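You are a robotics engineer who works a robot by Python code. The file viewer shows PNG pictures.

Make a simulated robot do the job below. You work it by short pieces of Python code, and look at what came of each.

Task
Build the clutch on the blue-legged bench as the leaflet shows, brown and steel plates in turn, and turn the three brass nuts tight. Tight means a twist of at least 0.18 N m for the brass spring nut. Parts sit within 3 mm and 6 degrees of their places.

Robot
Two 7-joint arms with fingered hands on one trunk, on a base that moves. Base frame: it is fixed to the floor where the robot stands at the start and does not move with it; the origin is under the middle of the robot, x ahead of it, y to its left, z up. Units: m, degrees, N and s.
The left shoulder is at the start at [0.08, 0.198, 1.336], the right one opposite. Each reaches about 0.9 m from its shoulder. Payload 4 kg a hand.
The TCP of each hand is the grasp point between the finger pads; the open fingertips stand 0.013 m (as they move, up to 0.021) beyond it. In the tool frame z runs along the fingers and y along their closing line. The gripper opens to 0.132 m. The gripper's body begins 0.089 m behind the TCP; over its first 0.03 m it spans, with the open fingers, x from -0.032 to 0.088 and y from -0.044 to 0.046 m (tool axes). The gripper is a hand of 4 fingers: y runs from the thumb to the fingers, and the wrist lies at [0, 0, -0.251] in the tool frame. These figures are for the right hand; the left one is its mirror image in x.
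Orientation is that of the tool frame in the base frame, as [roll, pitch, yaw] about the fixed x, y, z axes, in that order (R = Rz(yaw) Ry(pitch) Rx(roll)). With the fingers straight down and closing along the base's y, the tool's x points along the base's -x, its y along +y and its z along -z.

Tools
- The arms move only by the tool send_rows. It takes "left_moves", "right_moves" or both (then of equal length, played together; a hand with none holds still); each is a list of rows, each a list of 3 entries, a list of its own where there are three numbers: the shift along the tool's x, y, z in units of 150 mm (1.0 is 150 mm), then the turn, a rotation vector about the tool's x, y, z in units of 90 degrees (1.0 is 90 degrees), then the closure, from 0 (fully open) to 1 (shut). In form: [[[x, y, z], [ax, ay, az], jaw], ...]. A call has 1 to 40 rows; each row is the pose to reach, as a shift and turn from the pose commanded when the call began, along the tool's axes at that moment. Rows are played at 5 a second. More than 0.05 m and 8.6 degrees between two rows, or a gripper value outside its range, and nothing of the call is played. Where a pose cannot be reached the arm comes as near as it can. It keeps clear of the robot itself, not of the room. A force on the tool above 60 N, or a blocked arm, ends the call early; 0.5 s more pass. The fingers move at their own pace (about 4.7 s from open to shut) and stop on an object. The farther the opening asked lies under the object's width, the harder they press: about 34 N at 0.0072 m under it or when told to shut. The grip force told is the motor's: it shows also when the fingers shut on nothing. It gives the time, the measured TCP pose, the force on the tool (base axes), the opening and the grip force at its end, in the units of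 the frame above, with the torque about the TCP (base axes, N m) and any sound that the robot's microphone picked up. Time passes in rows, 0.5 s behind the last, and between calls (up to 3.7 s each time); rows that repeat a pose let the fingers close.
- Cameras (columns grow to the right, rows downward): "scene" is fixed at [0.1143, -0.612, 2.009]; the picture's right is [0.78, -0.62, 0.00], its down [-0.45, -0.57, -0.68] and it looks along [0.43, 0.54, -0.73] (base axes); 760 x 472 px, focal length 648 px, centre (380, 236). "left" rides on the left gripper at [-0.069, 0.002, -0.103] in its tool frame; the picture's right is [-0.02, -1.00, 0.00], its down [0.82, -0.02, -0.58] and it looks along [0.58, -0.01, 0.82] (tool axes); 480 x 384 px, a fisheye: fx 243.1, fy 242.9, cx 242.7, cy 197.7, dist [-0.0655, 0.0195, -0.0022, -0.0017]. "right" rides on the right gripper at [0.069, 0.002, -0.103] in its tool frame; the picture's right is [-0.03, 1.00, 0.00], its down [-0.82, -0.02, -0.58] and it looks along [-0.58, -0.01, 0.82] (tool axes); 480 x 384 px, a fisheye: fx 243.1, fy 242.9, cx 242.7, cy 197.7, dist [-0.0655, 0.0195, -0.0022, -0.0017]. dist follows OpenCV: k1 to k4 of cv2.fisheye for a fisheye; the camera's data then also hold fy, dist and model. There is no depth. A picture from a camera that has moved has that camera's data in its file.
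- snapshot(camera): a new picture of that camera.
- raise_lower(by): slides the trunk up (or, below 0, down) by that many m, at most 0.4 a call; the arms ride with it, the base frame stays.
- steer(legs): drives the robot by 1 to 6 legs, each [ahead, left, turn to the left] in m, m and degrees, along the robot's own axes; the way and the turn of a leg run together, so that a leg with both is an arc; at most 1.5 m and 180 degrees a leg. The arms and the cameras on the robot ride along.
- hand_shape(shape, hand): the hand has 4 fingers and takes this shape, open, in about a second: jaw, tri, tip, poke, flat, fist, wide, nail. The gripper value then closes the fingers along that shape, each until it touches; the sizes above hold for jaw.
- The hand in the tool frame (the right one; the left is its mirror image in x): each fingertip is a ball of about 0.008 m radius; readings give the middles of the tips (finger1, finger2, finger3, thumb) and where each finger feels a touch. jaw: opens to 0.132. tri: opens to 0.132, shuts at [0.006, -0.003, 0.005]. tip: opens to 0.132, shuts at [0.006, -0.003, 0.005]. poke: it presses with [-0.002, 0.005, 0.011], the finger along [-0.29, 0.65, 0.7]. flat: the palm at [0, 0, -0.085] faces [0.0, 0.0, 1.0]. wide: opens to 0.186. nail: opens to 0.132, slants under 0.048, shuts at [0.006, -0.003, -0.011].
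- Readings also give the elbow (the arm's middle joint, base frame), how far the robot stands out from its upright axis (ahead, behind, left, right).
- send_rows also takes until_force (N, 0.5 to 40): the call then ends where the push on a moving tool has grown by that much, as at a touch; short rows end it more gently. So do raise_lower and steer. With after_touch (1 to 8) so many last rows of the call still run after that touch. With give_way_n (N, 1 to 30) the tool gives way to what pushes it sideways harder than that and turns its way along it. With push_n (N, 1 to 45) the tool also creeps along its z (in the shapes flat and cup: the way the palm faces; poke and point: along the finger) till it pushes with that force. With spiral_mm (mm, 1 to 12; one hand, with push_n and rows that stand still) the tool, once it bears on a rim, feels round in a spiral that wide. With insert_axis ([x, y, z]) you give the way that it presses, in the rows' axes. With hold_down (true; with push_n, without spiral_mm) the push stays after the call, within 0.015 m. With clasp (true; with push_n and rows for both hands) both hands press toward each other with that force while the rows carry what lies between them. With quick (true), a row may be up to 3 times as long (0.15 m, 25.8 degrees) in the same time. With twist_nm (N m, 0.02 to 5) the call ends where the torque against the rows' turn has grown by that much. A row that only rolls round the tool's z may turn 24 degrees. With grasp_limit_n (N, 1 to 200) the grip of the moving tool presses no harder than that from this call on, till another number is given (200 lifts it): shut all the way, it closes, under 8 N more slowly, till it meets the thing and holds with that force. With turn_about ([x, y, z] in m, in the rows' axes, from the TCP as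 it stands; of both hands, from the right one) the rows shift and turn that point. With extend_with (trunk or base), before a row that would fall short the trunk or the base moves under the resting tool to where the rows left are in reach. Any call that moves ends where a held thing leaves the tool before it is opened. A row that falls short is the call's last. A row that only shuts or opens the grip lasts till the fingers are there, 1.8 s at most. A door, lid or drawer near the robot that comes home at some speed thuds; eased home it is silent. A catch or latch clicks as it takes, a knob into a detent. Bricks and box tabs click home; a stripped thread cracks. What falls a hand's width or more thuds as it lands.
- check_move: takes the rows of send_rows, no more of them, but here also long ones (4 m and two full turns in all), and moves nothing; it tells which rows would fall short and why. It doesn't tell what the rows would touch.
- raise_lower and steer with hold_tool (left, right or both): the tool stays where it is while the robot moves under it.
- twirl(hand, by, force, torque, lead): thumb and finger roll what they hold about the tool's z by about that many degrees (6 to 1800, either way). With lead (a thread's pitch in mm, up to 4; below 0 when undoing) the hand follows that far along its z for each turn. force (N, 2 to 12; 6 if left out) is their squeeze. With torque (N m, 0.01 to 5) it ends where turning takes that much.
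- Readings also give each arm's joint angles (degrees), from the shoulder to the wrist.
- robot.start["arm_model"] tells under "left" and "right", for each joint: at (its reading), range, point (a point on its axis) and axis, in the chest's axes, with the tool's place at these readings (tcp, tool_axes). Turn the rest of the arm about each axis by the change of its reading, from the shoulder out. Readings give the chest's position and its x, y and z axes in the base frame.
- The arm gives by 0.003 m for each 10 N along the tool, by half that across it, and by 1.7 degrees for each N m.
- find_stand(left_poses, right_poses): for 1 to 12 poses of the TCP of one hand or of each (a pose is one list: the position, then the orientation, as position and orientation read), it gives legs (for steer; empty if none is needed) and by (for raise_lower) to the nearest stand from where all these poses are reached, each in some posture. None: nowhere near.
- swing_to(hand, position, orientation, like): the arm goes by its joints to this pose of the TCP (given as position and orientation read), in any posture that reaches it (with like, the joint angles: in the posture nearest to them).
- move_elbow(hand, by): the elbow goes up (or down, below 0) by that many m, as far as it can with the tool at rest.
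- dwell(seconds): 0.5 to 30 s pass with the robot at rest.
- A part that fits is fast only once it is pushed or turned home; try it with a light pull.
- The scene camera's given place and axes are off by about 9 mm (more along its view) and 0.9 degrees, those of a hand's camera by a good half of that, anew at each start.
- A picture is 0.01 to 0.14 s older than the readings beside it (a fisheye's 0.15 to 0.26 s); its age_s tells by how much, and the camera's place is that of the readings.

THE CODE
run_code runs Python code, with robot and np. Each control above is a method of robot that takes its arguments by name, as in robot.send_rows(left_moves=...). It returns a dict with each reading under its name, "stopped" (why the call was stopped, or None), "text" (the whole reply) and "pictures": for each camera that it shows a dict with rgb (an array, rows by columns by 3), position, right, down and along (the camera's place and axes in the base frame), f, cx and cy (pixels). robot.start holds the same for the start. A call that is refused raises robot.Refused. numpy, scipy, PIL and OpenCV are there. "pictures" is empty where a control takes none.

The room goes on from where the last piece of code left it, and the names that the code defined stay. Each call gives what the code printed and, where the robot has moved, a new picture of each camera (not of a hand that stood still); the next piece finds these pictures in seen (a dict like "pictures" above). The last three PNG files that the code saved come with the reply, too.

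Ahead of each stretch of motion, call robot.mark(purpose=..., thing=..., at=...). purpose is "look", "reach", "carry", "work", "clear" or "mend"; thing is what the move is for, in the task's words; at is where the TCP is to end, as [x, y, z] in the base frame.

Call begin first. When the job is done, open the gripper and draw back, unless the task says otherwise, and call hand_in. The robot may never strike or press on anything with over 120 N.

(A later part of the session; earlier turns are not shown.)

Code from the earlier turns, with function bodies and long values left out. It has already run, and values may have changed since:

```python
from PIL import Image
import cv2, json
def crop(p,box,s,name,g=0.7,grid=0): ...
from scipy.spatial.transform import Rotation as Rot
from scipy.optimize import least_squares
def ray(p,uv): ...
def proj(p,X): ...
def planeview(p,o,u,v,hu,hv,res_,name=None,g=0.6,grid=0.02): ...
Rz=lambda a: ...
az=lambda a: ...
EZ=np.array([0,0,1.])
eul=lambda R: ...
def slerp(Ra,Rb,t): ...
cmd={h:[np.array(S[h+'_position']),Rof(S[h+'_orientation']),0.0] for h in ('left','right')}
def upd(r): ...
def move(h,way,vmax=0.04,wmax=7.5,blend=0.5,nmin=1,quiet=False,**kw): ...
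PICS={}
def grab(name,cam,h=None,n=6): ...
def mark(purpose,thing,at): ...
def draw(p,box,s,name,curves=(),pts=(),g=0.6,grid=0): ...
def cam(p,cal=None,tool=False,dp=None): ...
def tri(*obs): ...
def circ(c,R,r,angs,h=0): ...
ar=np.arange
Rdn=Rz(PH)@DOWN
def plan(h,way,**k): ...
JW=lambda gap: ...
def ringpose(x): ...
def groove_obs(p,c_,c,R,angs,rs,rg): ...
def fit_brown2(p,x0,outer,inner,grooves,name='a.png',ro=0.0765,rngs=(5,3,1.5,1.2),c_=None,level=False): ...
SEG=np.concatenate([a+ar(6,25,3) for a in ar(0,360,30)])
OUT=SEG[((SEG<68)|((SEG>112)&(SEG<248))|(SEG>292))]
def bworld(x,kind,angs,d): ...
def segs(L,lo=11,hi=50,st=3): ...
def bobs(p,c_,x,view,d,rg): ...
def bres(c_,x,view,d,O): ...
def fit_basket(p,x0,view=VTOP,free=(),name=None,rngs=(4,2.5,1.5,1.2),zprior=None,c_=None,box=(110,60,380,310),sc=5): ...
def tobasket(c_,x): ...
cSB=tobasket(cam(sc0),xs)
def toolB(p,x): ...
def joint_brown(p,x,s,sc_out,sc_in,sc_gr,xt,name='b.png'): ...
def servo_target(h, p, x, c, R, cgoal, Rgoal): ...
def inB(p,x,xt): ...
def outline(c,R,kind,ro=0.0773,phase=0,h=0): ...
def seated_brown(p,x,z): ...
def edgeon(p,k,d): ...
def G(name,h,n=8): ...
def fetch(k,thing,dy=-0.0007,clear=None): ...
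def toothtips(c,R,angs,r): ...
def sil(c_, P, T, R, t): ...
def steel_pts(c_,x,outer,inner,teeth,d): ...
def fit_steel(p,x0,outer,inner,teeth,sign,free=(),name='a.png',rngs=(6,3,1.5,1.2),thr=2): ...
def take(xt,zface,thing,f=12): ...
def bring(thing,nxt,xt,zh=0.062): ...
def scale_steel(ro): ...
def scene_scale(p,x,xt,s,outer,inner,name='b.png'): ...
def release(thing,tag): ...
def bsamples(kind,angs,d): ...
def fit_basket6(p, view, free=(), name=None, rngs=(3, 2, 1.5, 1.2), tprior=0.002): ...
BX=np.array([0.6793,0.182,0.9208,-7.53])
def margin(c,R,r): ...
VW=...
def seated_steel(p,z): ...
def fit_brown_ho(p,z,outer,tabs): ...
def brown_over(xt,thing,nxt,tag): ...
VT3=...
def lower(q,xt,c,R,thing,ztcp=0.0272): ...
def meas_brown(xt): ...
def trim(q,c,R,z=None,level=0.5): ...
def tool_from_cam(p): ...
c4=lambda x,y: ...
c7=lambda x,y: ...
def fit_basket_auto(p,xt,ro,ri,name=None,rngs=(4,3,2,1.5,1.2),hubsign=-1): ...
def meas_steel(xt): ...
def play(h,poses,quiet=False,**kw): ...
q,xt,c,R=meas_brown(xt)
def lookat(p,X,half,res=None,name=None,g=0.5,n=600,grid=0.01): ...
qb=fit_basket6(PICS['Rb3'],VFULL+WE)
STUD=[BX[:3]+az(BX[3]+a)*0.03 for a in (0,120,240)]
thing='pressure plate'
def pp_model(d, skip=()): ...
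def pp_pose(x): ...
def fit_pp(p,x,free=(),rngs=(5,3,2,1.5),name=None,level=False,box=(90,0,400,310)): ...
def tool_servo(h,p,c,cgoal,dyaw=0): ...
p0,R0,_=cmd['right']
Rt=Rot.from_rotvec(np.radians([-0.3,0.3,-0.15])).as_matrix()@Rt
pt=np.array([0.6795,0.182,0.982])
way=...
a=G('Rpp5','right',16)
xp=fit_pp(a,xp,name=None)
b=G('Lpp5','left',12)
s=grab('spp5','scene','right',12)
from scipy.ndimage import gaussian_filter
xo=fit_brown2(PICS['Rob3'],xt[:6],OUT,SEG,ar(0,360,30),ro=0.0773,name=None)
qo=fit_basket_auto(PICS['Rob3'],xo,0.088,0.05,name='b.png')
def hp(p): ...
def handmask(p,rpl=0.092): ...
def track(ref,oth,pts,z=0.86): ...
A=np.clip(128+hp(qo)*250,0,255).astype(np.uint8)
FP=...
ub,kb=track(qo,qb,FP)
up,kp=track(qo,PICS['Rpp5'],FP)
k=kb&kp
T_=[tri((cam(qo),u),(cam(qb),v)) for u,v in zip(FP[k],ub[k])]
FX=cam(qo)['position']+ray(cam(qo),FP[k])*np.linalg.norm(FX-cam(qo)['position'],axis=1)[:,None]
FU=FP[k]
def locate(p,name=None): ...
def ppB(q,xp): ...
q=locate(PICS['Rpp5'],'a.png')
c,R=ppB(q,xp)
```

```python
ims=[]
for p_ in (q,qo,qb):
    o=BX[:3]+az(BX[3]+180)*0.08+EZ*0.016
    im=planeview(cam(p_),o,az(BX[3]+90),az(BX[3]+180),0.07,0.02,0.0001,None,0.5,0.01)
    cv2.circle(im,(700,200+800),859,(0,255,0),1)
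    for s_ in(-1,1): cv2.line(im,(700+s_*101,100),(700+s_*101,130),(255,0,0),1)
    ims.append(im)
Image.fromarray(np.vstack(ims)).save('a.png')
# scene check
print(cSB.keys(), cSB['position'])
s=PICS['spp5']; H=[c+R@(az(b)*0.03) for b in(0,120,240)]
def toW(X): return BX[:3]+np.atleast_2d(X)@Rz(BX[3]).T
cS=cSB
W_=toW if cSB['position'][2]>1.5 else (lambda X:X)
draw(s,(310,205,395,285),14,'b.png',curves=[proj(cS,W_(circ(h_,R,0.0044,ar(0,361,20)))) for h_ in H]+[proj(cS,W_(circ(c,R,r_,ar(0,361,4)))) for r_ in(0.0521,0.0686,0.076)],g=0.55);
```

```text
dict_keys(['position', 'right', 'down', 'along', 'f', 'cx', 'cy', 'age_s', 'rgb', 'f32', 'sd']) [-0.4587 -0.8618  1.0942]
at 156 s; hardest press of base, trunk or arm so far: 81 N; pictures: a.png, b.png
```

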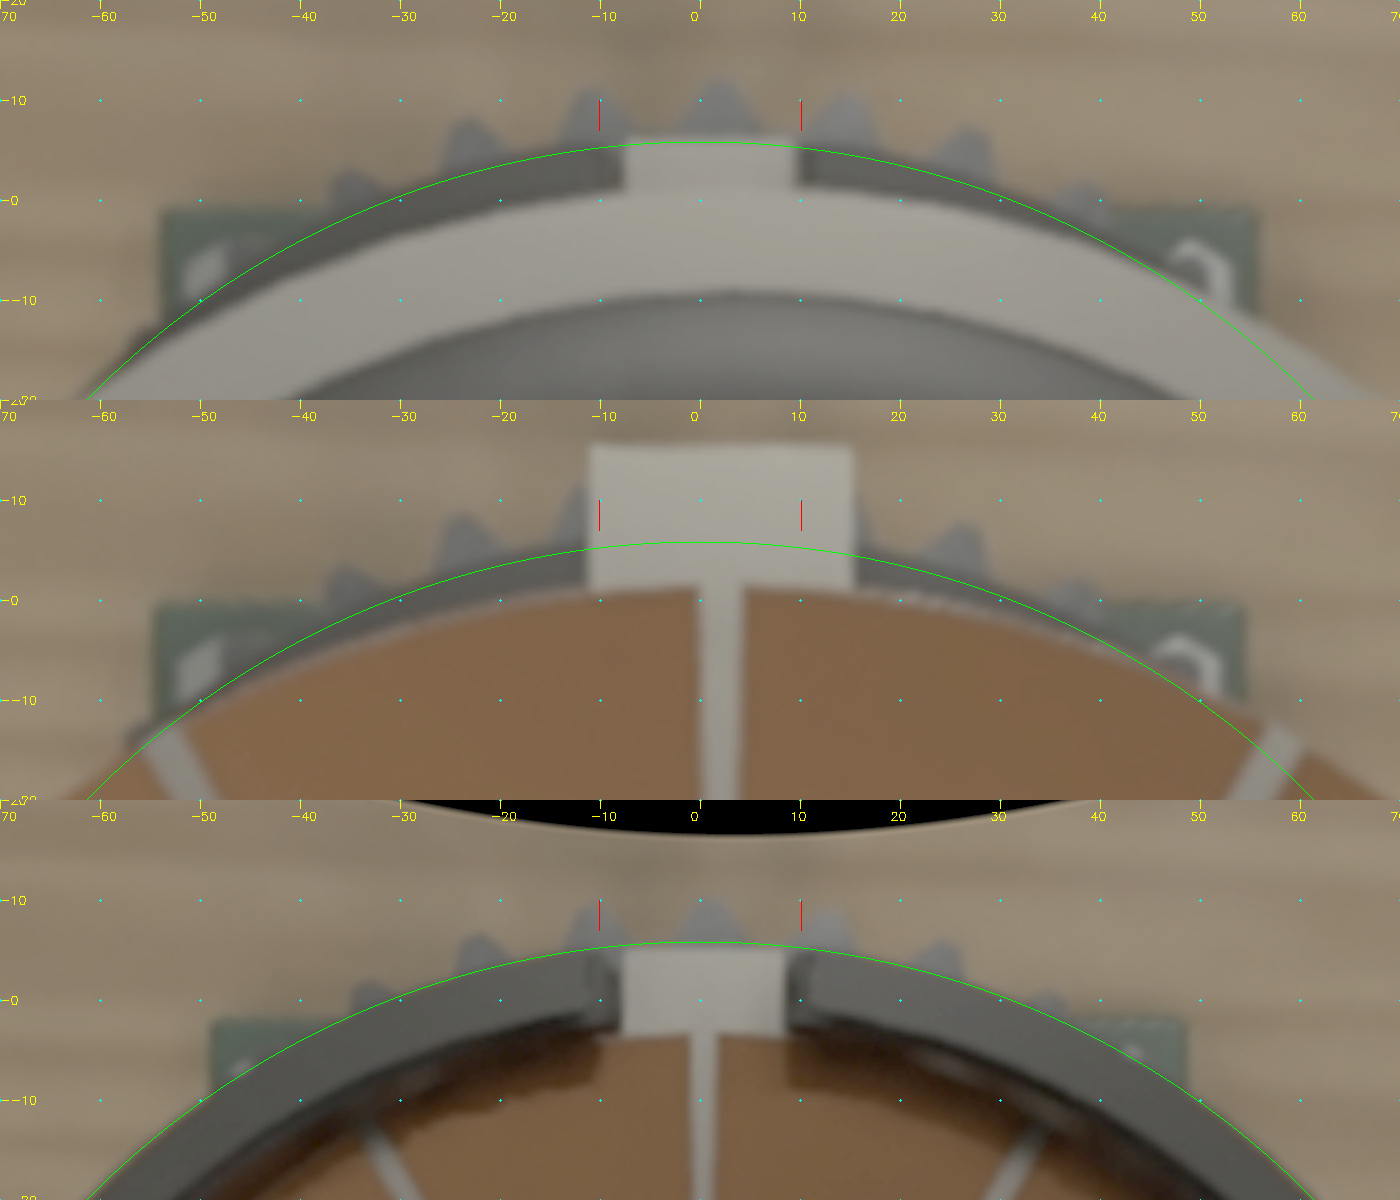

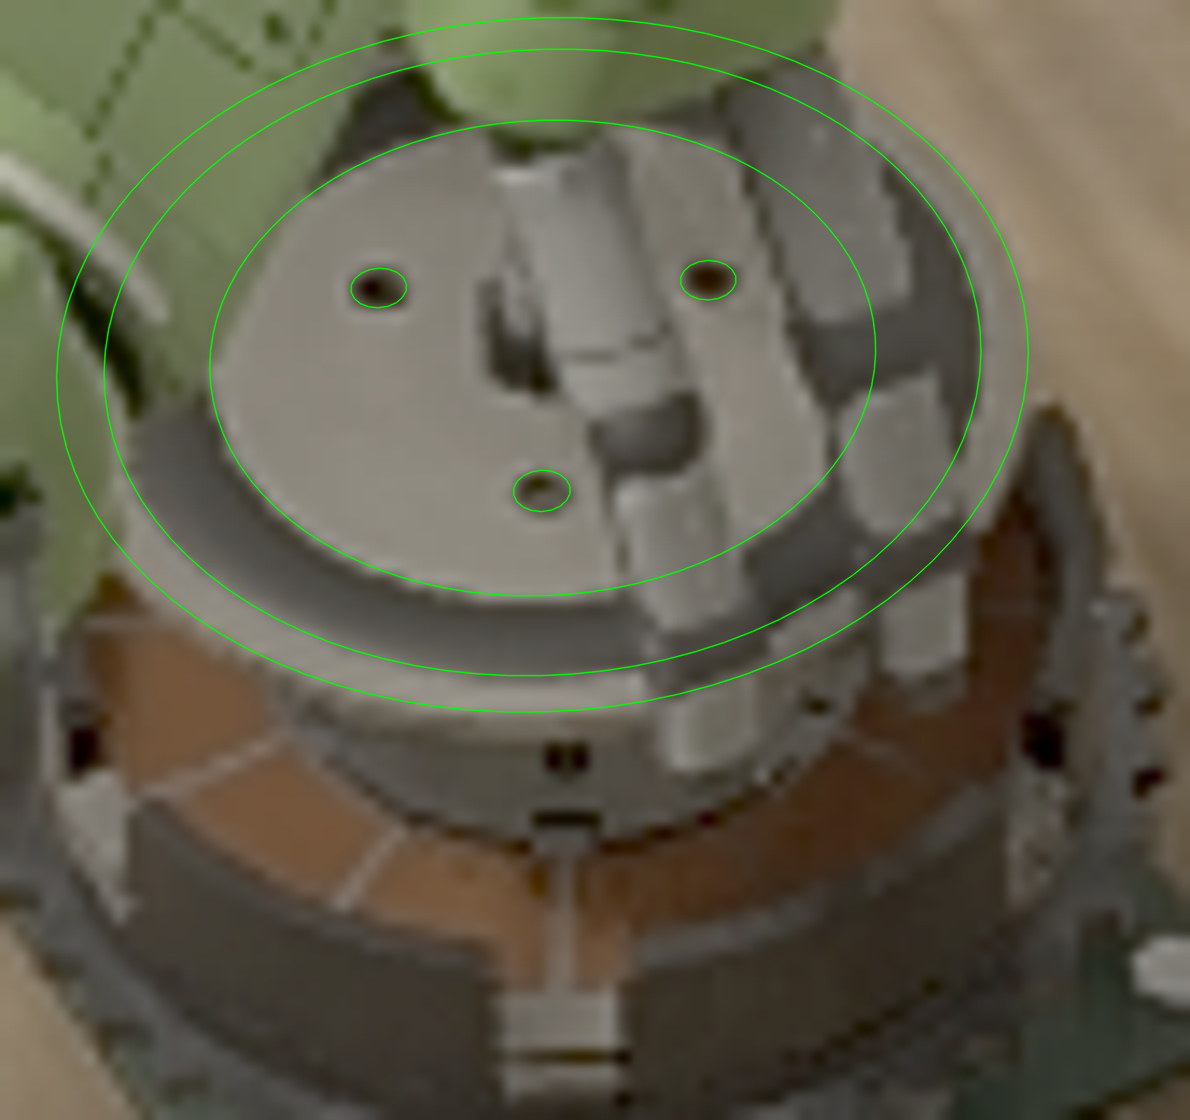

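```python
BIAS=np.array([0.0003,-0.0004,0])
def chk(q,c,R,sname):
    o=BX[:3]+az(BX[3]+180)*0.08+EZ*0.016
    im=planeview(cam(q),o,az(BX[3]+90),az(BX[3]+180),0.07,0.02,0.0001,None,0.5,0.01); cv2.circle(im,(700,1000),859,(0,255,0),1)
    im2=draw(q,(175,145,315,195),10,'a.png',curves=[proj(cam(q),circ(s_,np.eye(3),0.0028,ar(0,361,20),0.047)) for s_ in STUD],g=0.5)
    Image.fromarray(np.vstack([im,im2])).save('a.png')
    draw(PICS[sname],(310,205,395,285),12,'b.png',curves=[proj(cSB,circ(c+R@(az(b)*0.03),R,0.0044,ar(0,361,20))) for b in(0,120,240)]+[proj(cSB,circ(c,R,r_,ar(0,361,4))) for r_ in(0.0521,0.0686,0.076)],g=0.55)
pt,Rt=servo_target('right',q,BX,c+BIAS,R,[0,0.0005,0.0555],np.eye(3)); print((pt-cmd['right'][0])*1e3)
mark('carry',thing,[BX[0],BX[1],0.948])
r=move('right',[(pt,Rt,1.0)],vmax=0.01,blend=0.2,nmin=2)
a=G('Rpp6','right',16); xp=fit_pp(a,xp,name=None); s=grab('spp6','scene','right',12)
q=locate(a); c,R=ppB(q,xp); chk(q,c,R,'spp6')
```

```text
[ 0.6871 -2.5771 -5.3467]
time_s: 158.2
right_position: [0.6802, 0.1798, 0.9732]
right_orientation: [178.5, -1.4, 172.6]
right_ft_force: [-1.3, 0.4, -2.7]
right_ft_torque: [-0.02, -0.01, 0.03]
right_finger_gap: 0.1435
right_gripper_force: 17.8
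right_fingertips: [[0.0185, 0.0794, 0.0022], [-0.018, 0.0791, 0.0026], [-0.0177, -0.0787, 0.0017], [0.0198, -0.0789, 0.0021]]
right_touch: [[0.0165, 0.0735, 0.0003], [-0.0173, 0.0744, -0.0014], [-0.0177, -0.0745, -0.0037], [0.0164, -0.0733, -0.0018]]
right_joint angles: [-16.1, 20.9, 67.2, 15.9, 50.0, -131.3, -6.2]
right joints allow a turn about the tool's z of: [180.0, -190.0]
chest position: [0.0957, 0.0989, 1.3132]
hardest press of base, trunk or arm so far: 81 N
stops so far: 2
stopped None err mm [ 0.0129  0.3771 -3.4533] deg [ 0.113  -0.3873  0.2296]
plate in tool mm [ 1.0384  0.6233 -1.5159] rot [ 1.459  -2.1256  0.2032] {} rms 0.29 {'h0': 0, 'h120': 13, 'h240': 12, 'r1': 72, 'r2': 72, 'r3': 63}
locate 52 [-0.6757  1.2465  1.1803] [ 0.0907  0.3982 -0.086 ] rms 0.14 sd [0.0867 0.1145 0.0583] | vs cmd [-0.6627  1.6237 -2.273 ] [0.2042 0.0106 0.1429]
pp in basket [-0.6427 -0.3343 55.1443] [ 0.0756 -0.316  -0.1878] tcp [ 0.3474 -0.9159 53.5803]
at 158 s; hardest press of base, trunk or arm so far: 81 N; pictures: scene, right, a.png, b.png
```

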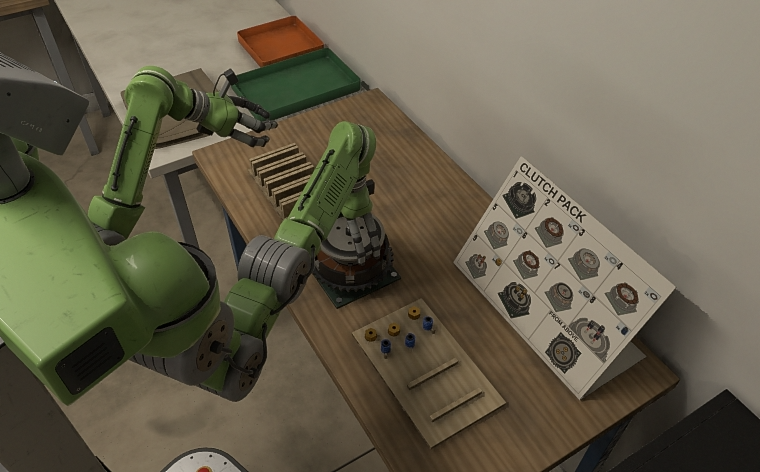

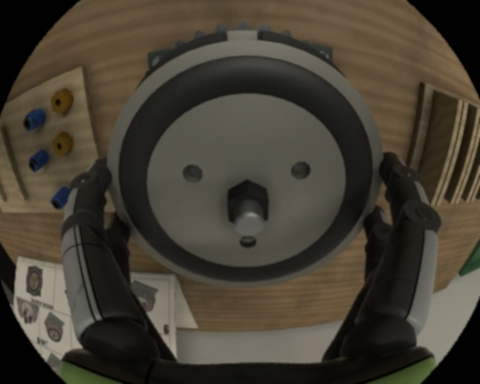

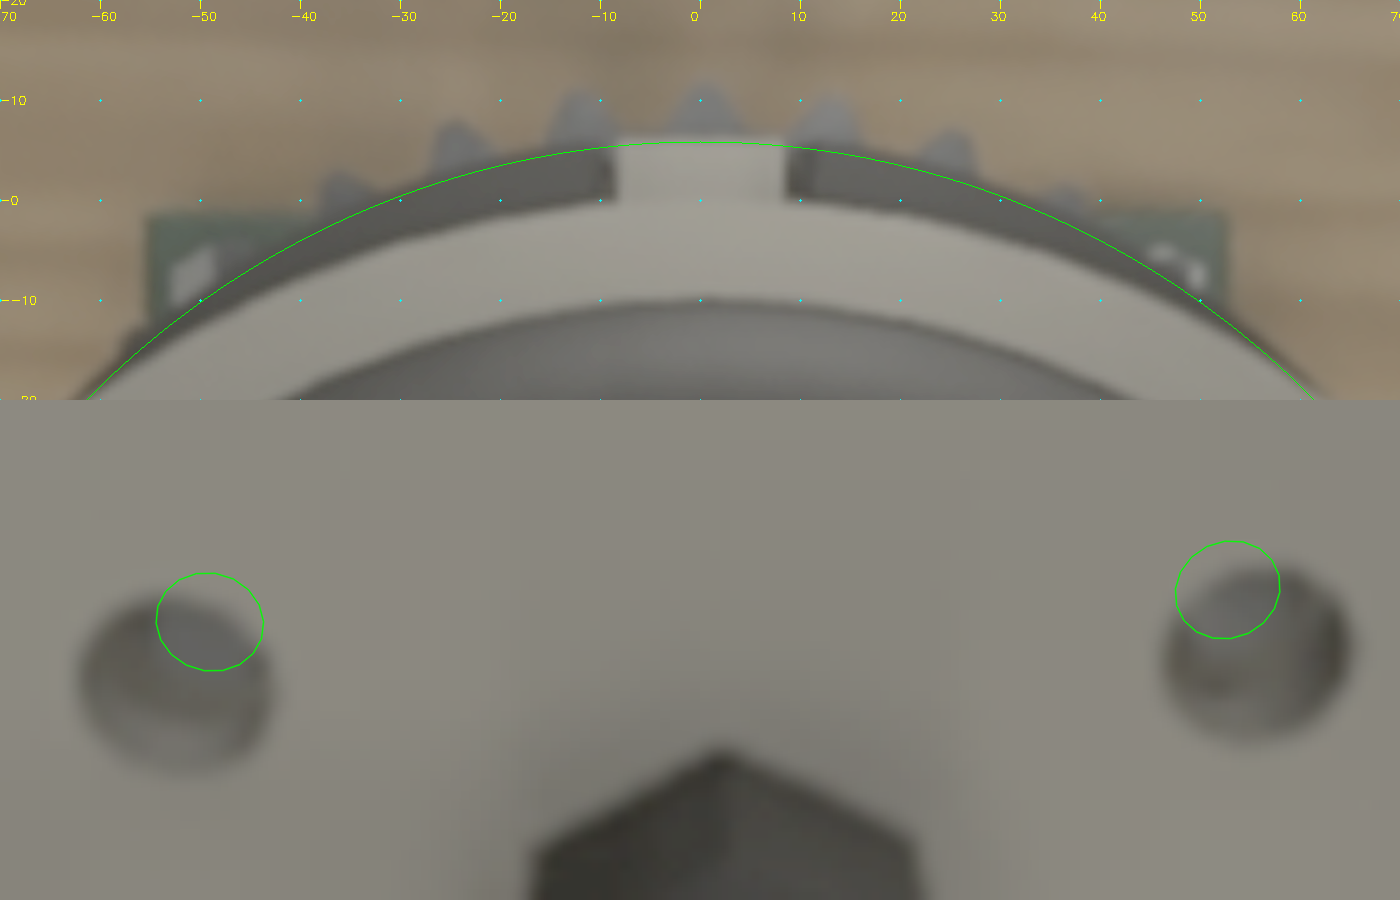

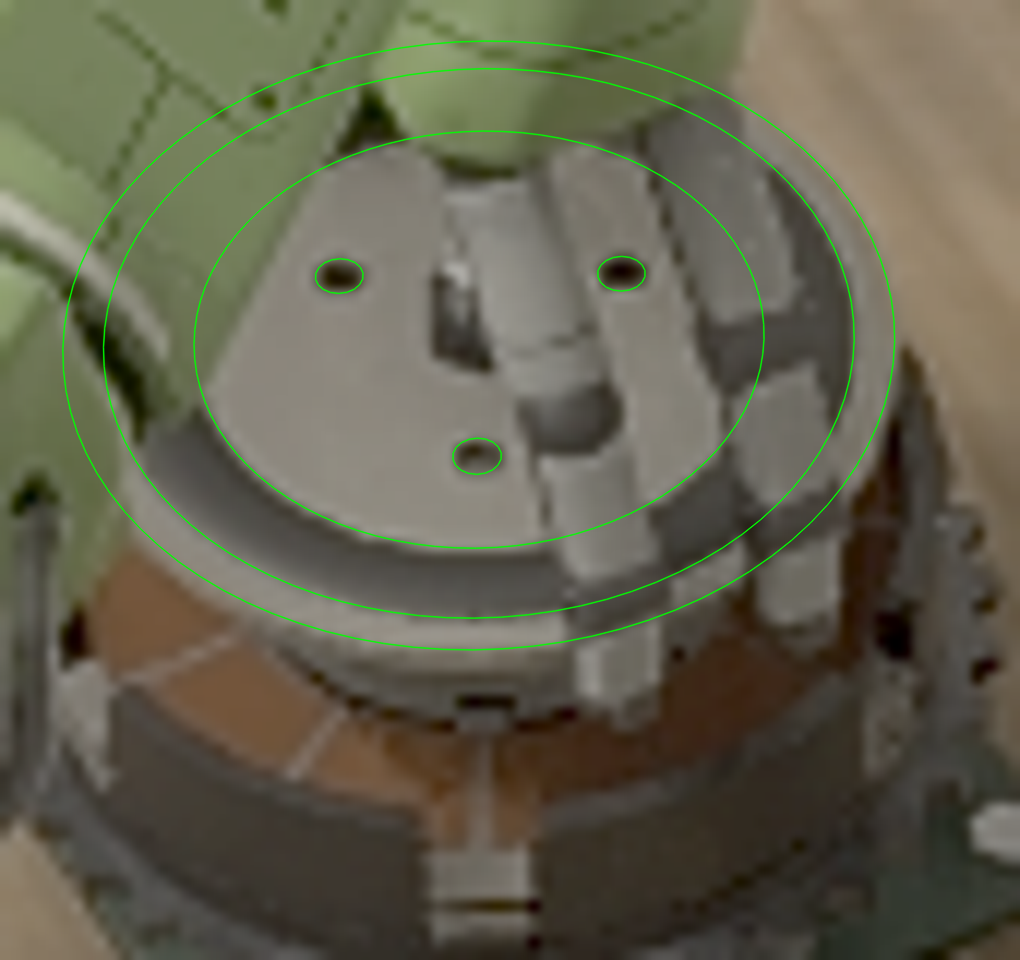

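```python
p0,R0,_=cmd['right']; RB=Rz(BX[3])
P=[(p0+RB@np.array(d)*1e-3,R0,1.0) for d in [(0.3,0.6,-1.5),(0.3,0.7,-4),(0.2,0.8,-7),(0,1.0,-11),(-0.2,1.2,-15.5),(-0.4,1.4,-20),(-0.5,1.5,-23)]]
r=play('right',P,until_force=6)
a=G('Rpp7','right',16); xp=fit_pp(a,xp,name=None); s=grab('spp7','scene','right',12)
q=locate(a); c,R=ppB(q,xp); chk(q,c,R,'spp7')
```

```text
time_s: 160.4
right_position: [0.6804, 0.1823, 0.9565]
right_orientation: [178.6, -1.3, 172.6]
right_ft_force: [-0.1, -0.5, 0.1]
right_ft_torque: [-0.09, -0.02, 0.08]
right_finger_gap: 0.1431
right_gripper_force: 17.6
right_fingertips: [[0.0178, 0.0802, 0.0028], [-0.0183, 0.0804, 0.0017], [-0.0177, -0.0787, 0.0017], [0.0176, -0.0797, 0.0019]]
right_touch: [[0.0166, 0.0755, -0.0002], [-0.0171, 0.0747, -0.0013], [-0.0174, -0.0725, -0.005], [0.0165, -0.0745, -0.0021]]
right_joint angles: [-16.2, 20.8, 64.3, 17.5, 48.2, -128.8, -7.9]
right joints allow a turn about the tool's z of: [180.0, -190.0]
chest position: [0.0948, 0.0999, 1.3137]
hardest press of base, trunk or arm so far: 81 N
stops so far: 2
stopped in row 7 (right hand): the force on the tool changed by as much as was asked; the commanded pose now lies on the row's line, as far along as the tool got
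stopped stopped in row 7 (right hand): the force on the tool changed by as much as was asked; the commanded pose now lies on the row's line, as far along as the tool got err mm [0.5121 1.3246 2.8467] deg [ 0.0008 -0.4734  0.2324]
plate in tool mm [ 1.0935  1.1172 -1.8141] rot [ 1.7215 -1.4309  0.1644] {} rms 0.28 {'h0': 0, 'h120': 7, 'h240': 5, 'r1': 72, 'r2': 72, 'r3': 62}
locate 45 [-0.1907 -0.1858  0.248 ] [0.0968 0.1296 0.0184] rms 0.16 sd [0.1062 0.146  0.0723] | vs cmd [-0.1907 -0.1858  0.248 ] [0.0968 0.1296 0.0184]
pp in basket [-0.1632  1.2995 37.8172] [-0.2445  0.012  -0.0294] tcp [ 0.8865  0.2323 35.948 ]
at 160 s; hardest press of base, trunk or arm so far: 81 N; pictures: scene, right, a.png, b.png
```

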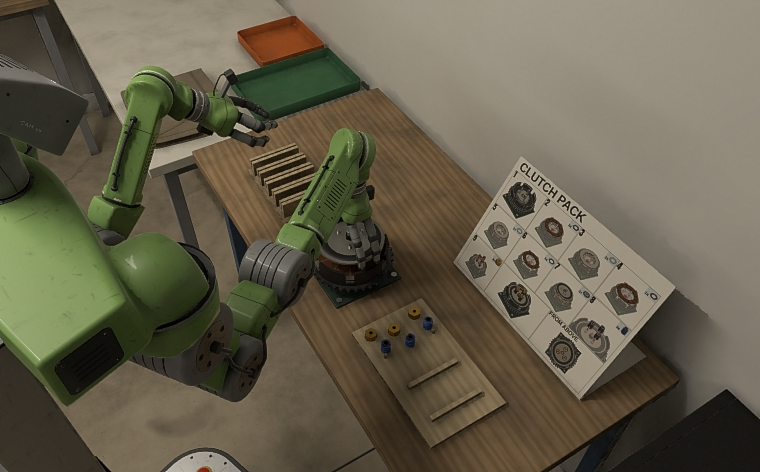

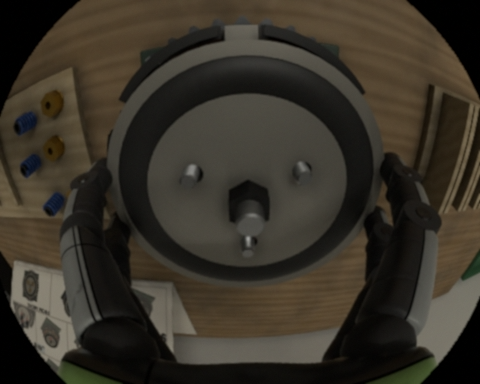

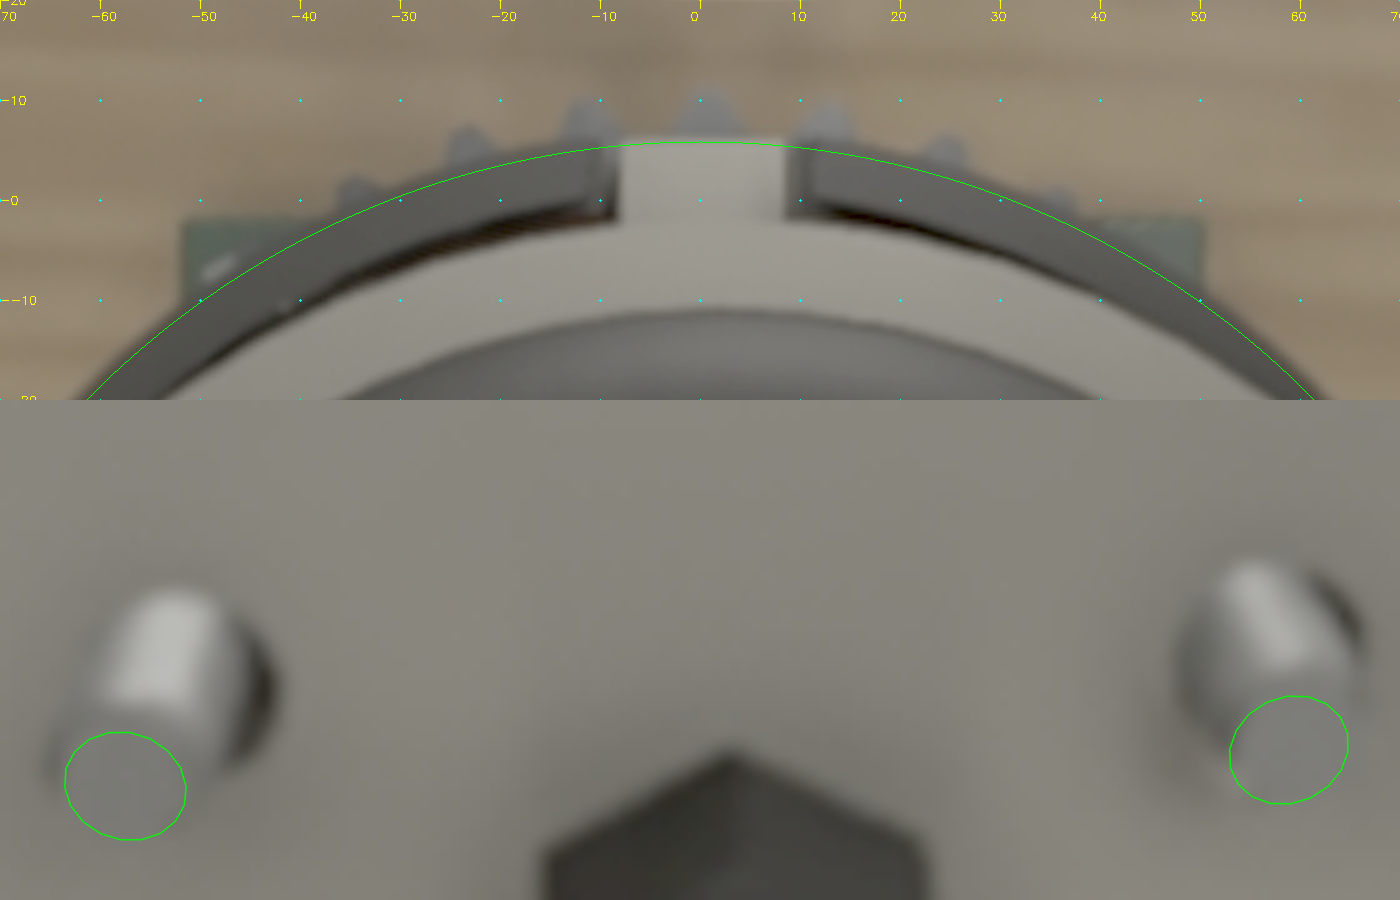

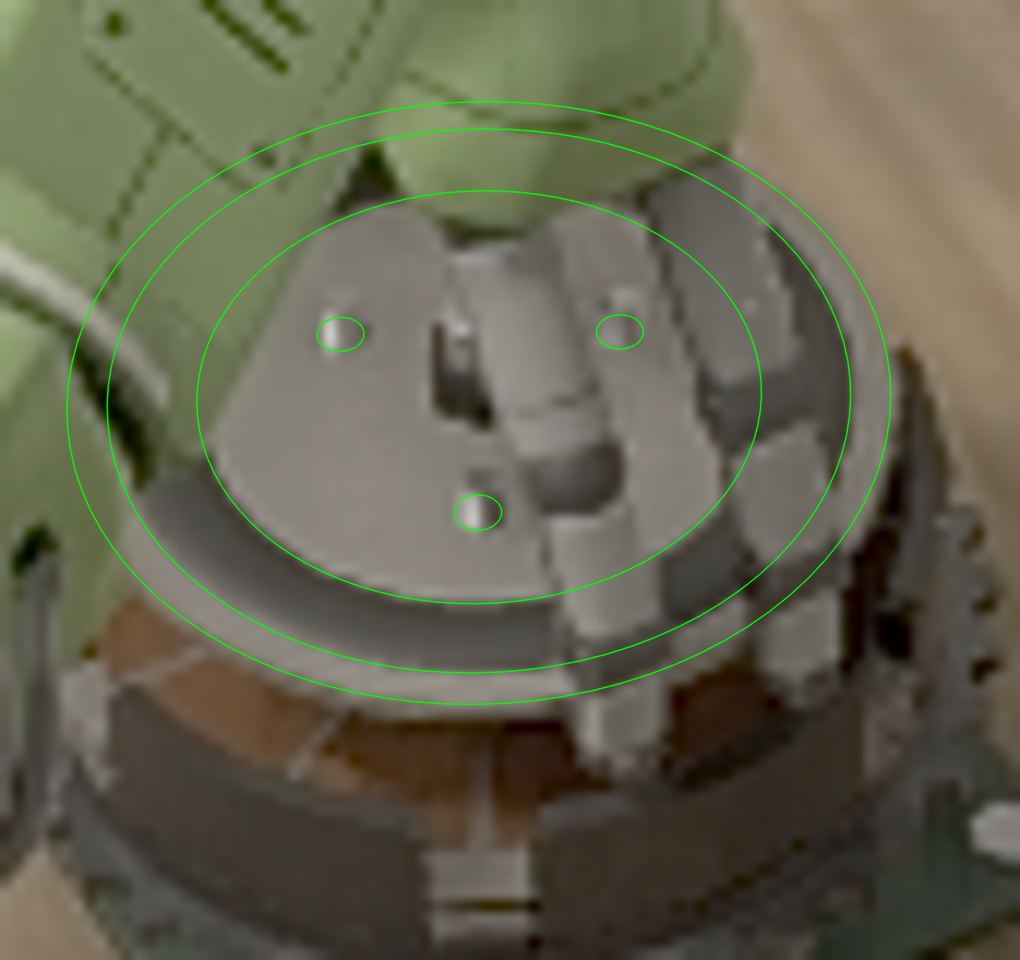

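```python
p0,R0,_=cmd['right']
P=[(p0+RB@np.array(d)*1e-3,R0,1.0) for d in [(0,-0.9,-2),(0,-1,-4.5),(0,-1,-5)]]
P.append((P[-1][0],R0,JW(0.166)))
r=play('right',P)
a=G('Rpp8','right',16); s=grab('spp8','scene','right',12)
q=locate(a); tp,tR=toolB(q,BX)
x0=np.r_[tR.T@(np.array([0,0,0.006])-tp),Rot.from_matrix(tR.T@np.diag([-1.,1,-1])).as_rotvec()]
xp=fit_pp(a,x0,name='c.png'); c,R=ppB(q,xp); chk(q,c,R,'spp8')
```

```text
time_s: 162.4
right_position: [0.6797, 0.1802, 0.9497]
right_orientation: [178.5, -1.4, 172.6]
right_ft_force: [-0.3, 0.0, -0.1]
right_ft_torque: [-0.01, -0.03, -0.04]
right_finger_gap: 0.1656
right_gripper_force: 0.1
right_fingertips: [[0.018, 0.091, -0.0058], [-0.0183, 0.091, -0.0048], [-0.0175, -0.0908, -0.0052], [0.0182, -0.0914, -0.006]]
right_joint angles: [-16.0, 20.1, 64.0, 18.0, 47.9, -128.1, -8.4]
right joints allow a turn about the tool's z of: [180.0, -190.0]
chest position: [0.095, 0.1, 1.3137]
hardest press of base, trunk or arm so far: 81 N
stops so far: 2
stopped None err mm [-0.569  -1.1086 -1.8   ] deg [ 0.112   0.0863 -0.0024]
locate 49 [-0.1807  0.858   1.4722] [ 0.1471 -0.0359 -0.035 ] rms 0.19 sd [0.1157 0.167  0.0826] | vs cmd [-0.7496 -0.2506 -0.3278] [ 0.2591  0.0504 -0.0372]
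plate in tool mm [ 0.7714 -0.4481 24.4731] rot [ 1.8153 -1.643   0.1   ] {} rms 0.33 {'h0': 4, 'h120': 12, 'h240': 12, 'r1': 70, 'r2': 70, 'r3': 69}
pp in basket [-1.0217 -0.6505  5.922 ] [-0.1661 -0.2581 -0.023 ] tcp [ 0.3409 -0.9051 30.3722]
at 162 s; hardest press of base, trunk or arm so far: 81 N; pictures: scene, right, c.png, a.png, b.png
```

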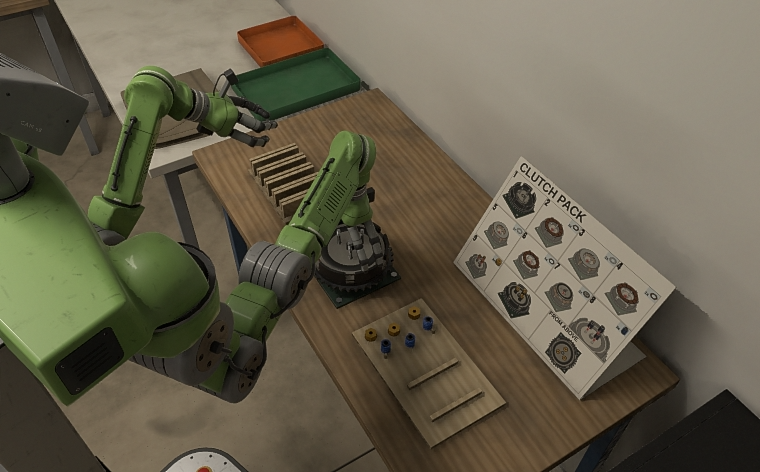

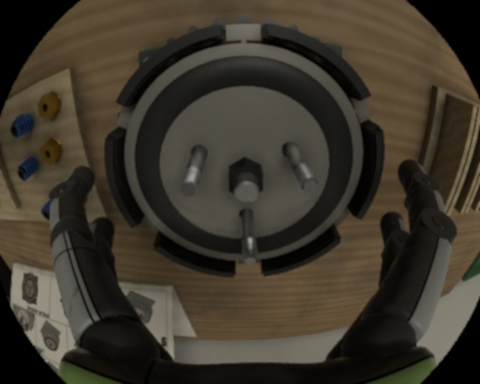

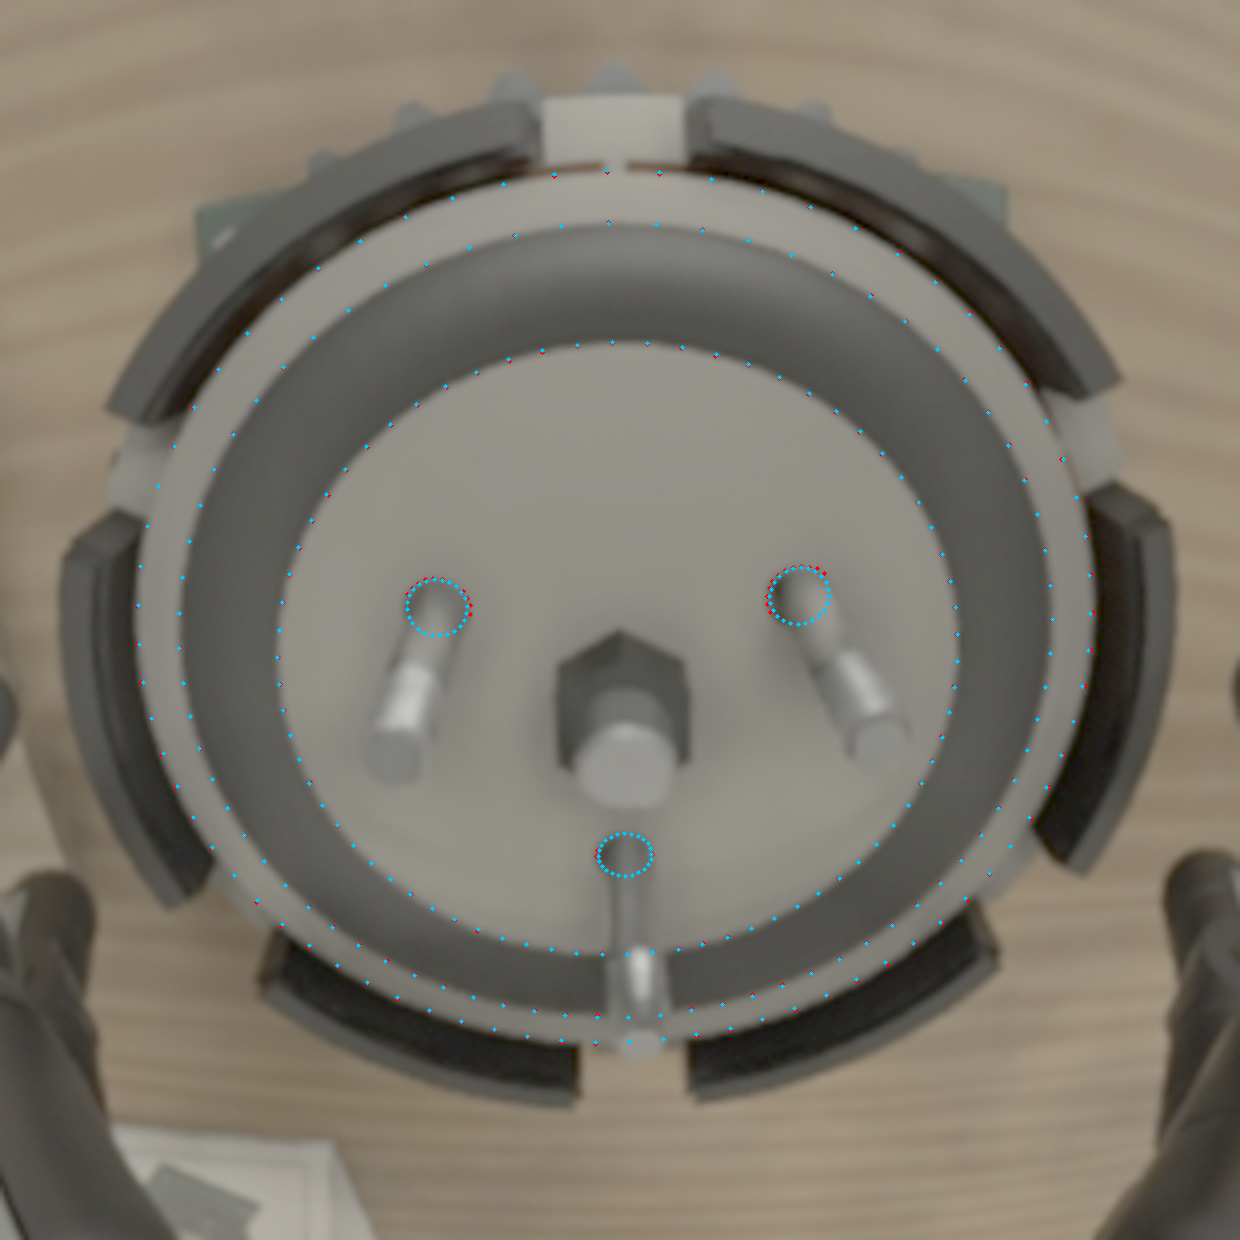

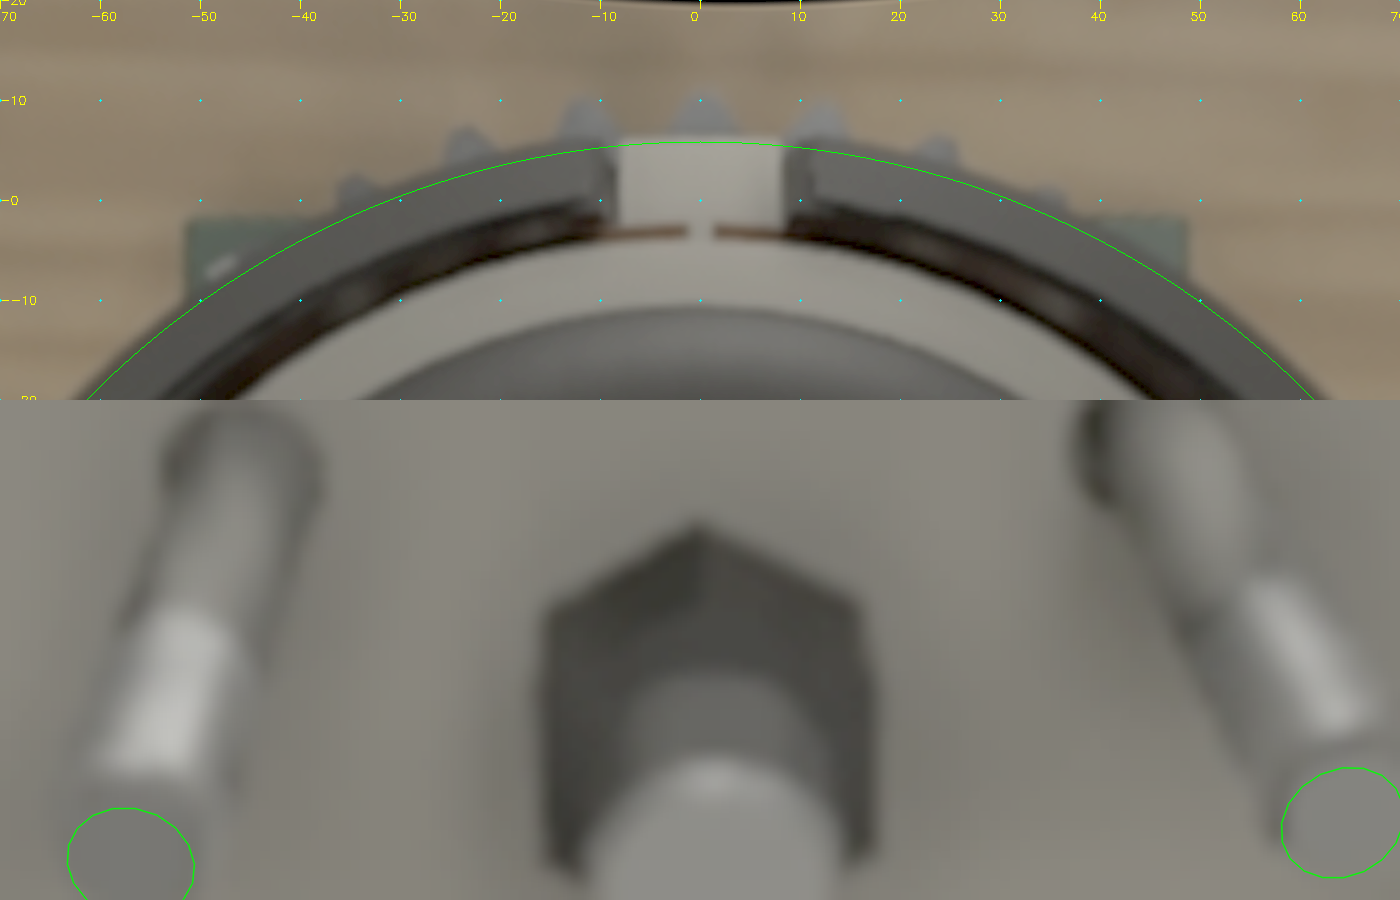

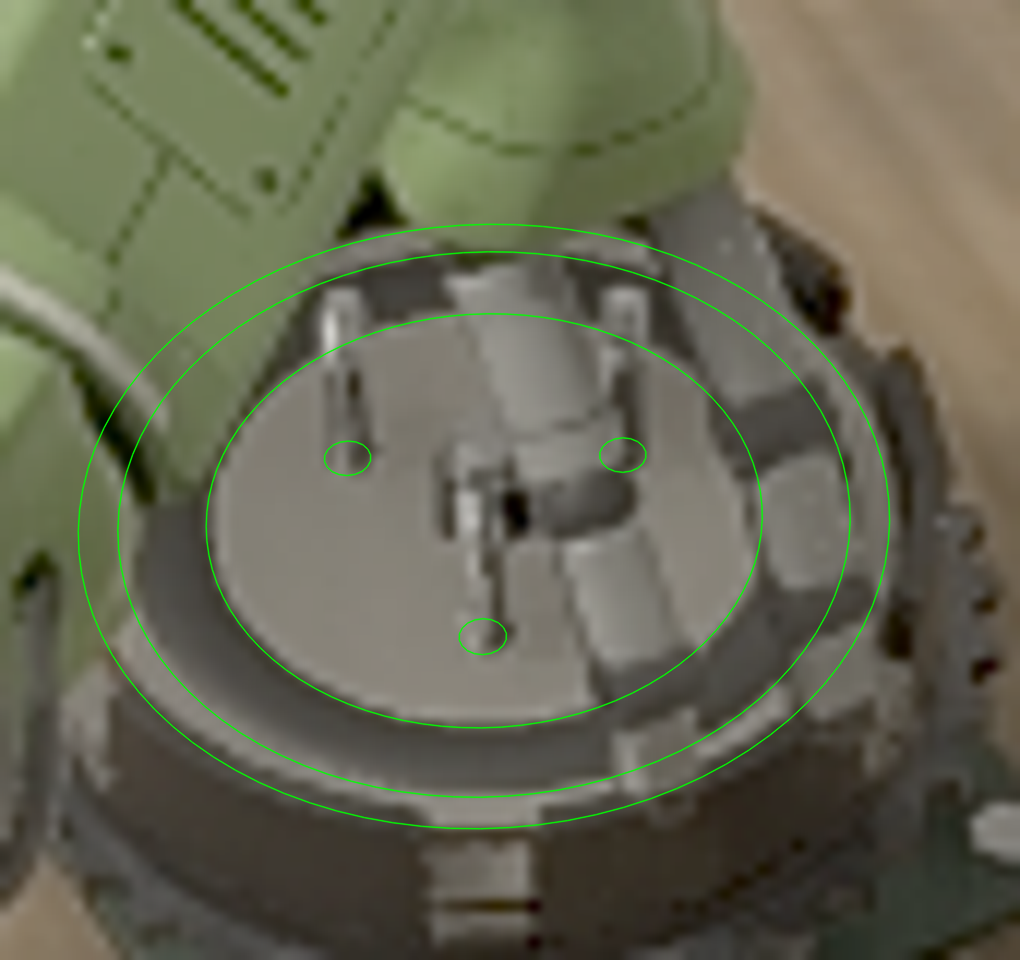

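```python
q8=q
p0,R0,j0=cmd['right']; pt=np.array([0.6795,0.178,0.995])
mark('clear','pressure plate',pt)
r=move('right',[(pt,Rdn,j0)],vmax=0.025,blend=0.3,quiet=True)
thing='first blue spring'; mark('reach',thing,[0.706,-0.0565,0.885])
r=upd(robot.hand_shape(shape='tip',hand='right')); cmd['right'][2]=0.; print(r['text'])
a=G('Rt0','right',12); crop(a,(0,0,480,384),2.5,'a.png',0.5)
```

```text
time_s: 164.4
left_position: [0.6096, 0.3804, 1.1777]
left_orientation: [179.0, 52.3, 171.6]
left_ft_force: [-0.3, 0.3, 0.7]
left_ft_torque: [-0.03, 0.0, 0.04]
left_finger_gap: 0.021
left_gripper_force: 0.1
left_shape: jaw
left_fingertips: [[-0.0178, 0.0181, 0.0048], [0.0177, 0.0168, 0.0053], [0.0181, -0.018, 0.0047], [-0.018, -0.0169, 0.0046]]
left_joint angles: [7.0, -31.4, 91.5, 80.9, 56.6, -111.4, 109.4]
left_elbow: [0.2021, 0.3346, 1.1167]
right_position: [0.6803, 0.1765, 0.993]
right_orientation: [179.6, -0.4, 172.5]
right_ft_force: [0.0, -0.5, 0.7]
right_ft_torque: [-0.02, 0.02, -0.01]
right_finger_gap: 0.132
right_gripper_force: 0.0
right_shape: tip
right_fingertips: [[0.0178, 0.0752, 0.0055], [-0.0179, 0.0752, 0.0052], [-0.0187, -0.075, 0.0055], [0.0176, -0.0741, 0.0054]]
right_joint angles: [-16.3, 21.5, 70.0, 14.3, 50.3, -134.2, -4.3]
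right_elbow: [0.4113, 0.0301, 1.1969]
trunk travel left (down, up): [-0.723, 0.117]
robot x, y, heading: [0.0916, 0.0947, 11.8]
stands out: [0.652, 0.275, 0.297, 0.281]
chest position: [0.0952, 0.1, 1.3137]
chest axes: [[0.9785, 0.2064, -0.0024], [-0.2064, 0.9785, -0.0005], [0.0023, 0.001, 1.0]]
hardest press of base, trunk or arm so far: 81 N
stops so far: 2
at 164 s; hardest press of base, trunk or arm so far: 81 N; pictures: scene, right, a.png
```

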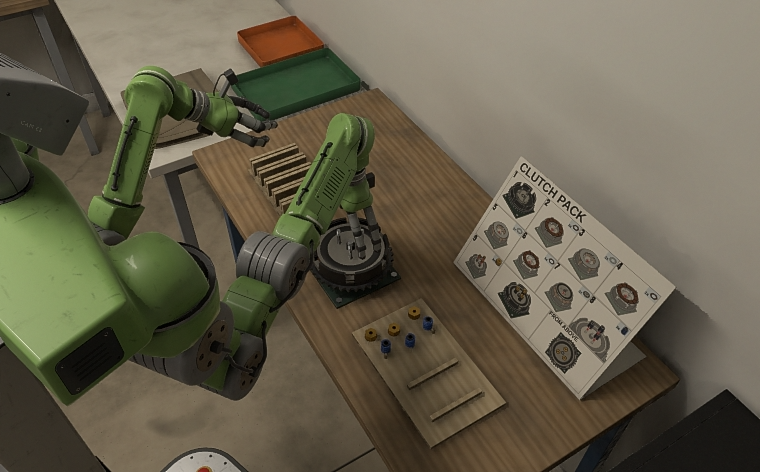

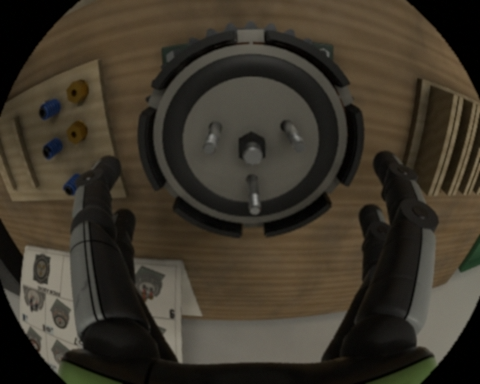

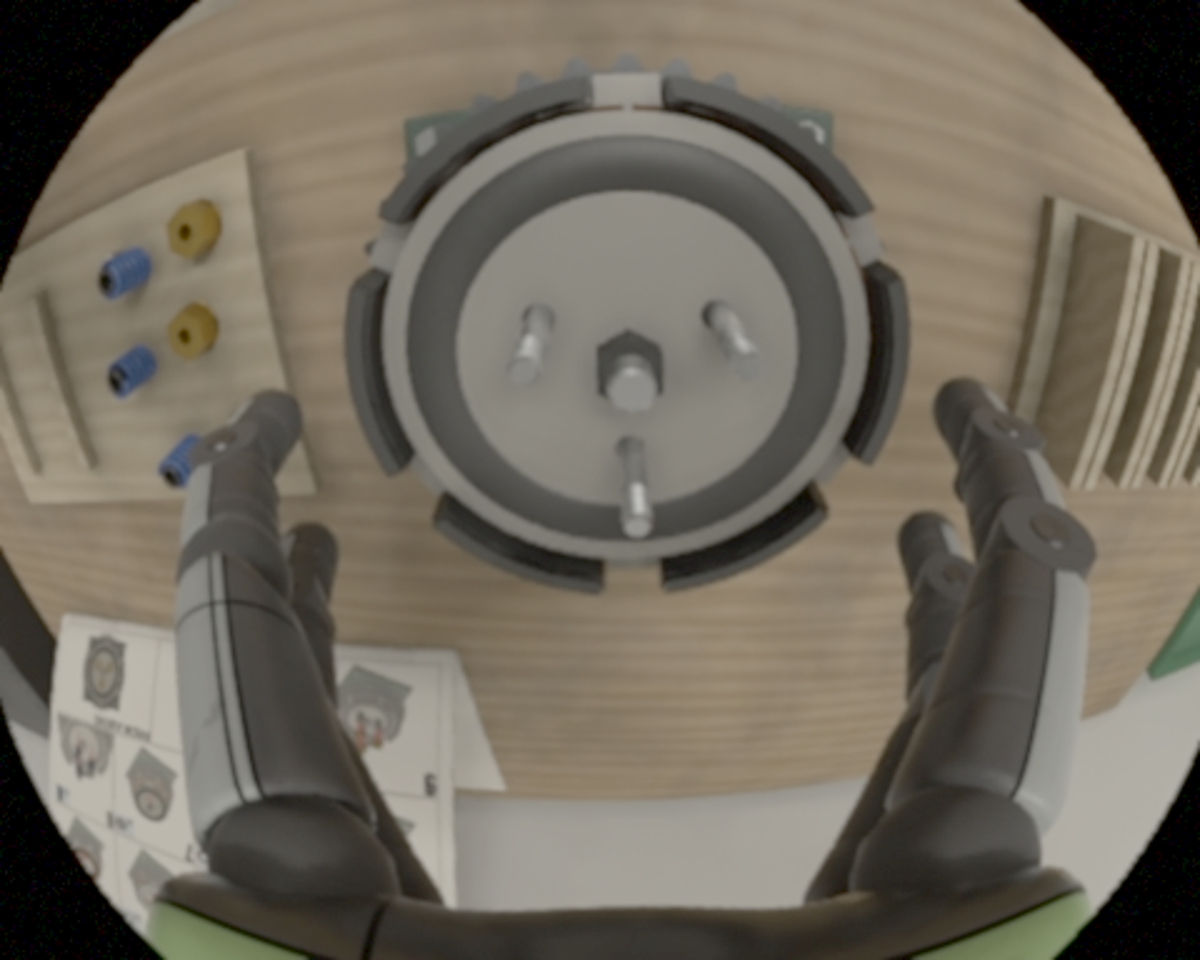

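```python
def fit_tool_pp(p,name=None,PPB=(np.array([-0.0005,-0.0005,0.006]),np.eye(3))):
    return fit_basket6(p,[v for v in VW if v[0] not in('cen','hex','slot')],name=name)
qt=fit_tool_pp(PICS['Rt0'],'c.png')
sT=grab('sT','scene','right',16)
ims=[planeview(cam(p_),np.array([0.655,-0.045,0.858]),az(-90),az(0),0.075,0.09,0.00025,None,0.5,0.02) for p_ in(sT,PICS['Rpp1'],qt,PICS['Rpp4'])]
Image.fromarray(np.vstack([np.hstack(ims[:2]),np.hstack(ims[2:])])).save('a.png')
crop(PICS['Lb3'],(0,100,480,384),3,'b.png',0.5)
```

```text
tool corr [-0.1222 -0.1893 -0.0468] [ 0.0121 -0.5035 -0.0265] {} rms 0.25 132 | vs cmd [ 0.6778 -1.6893 -2.0468] [ 0.4613 -0.1582 -0.2759]
at 164 s; hardest press of base, trunk or arm so far: 81 N; pictures: c.png, a.png, b.png
```

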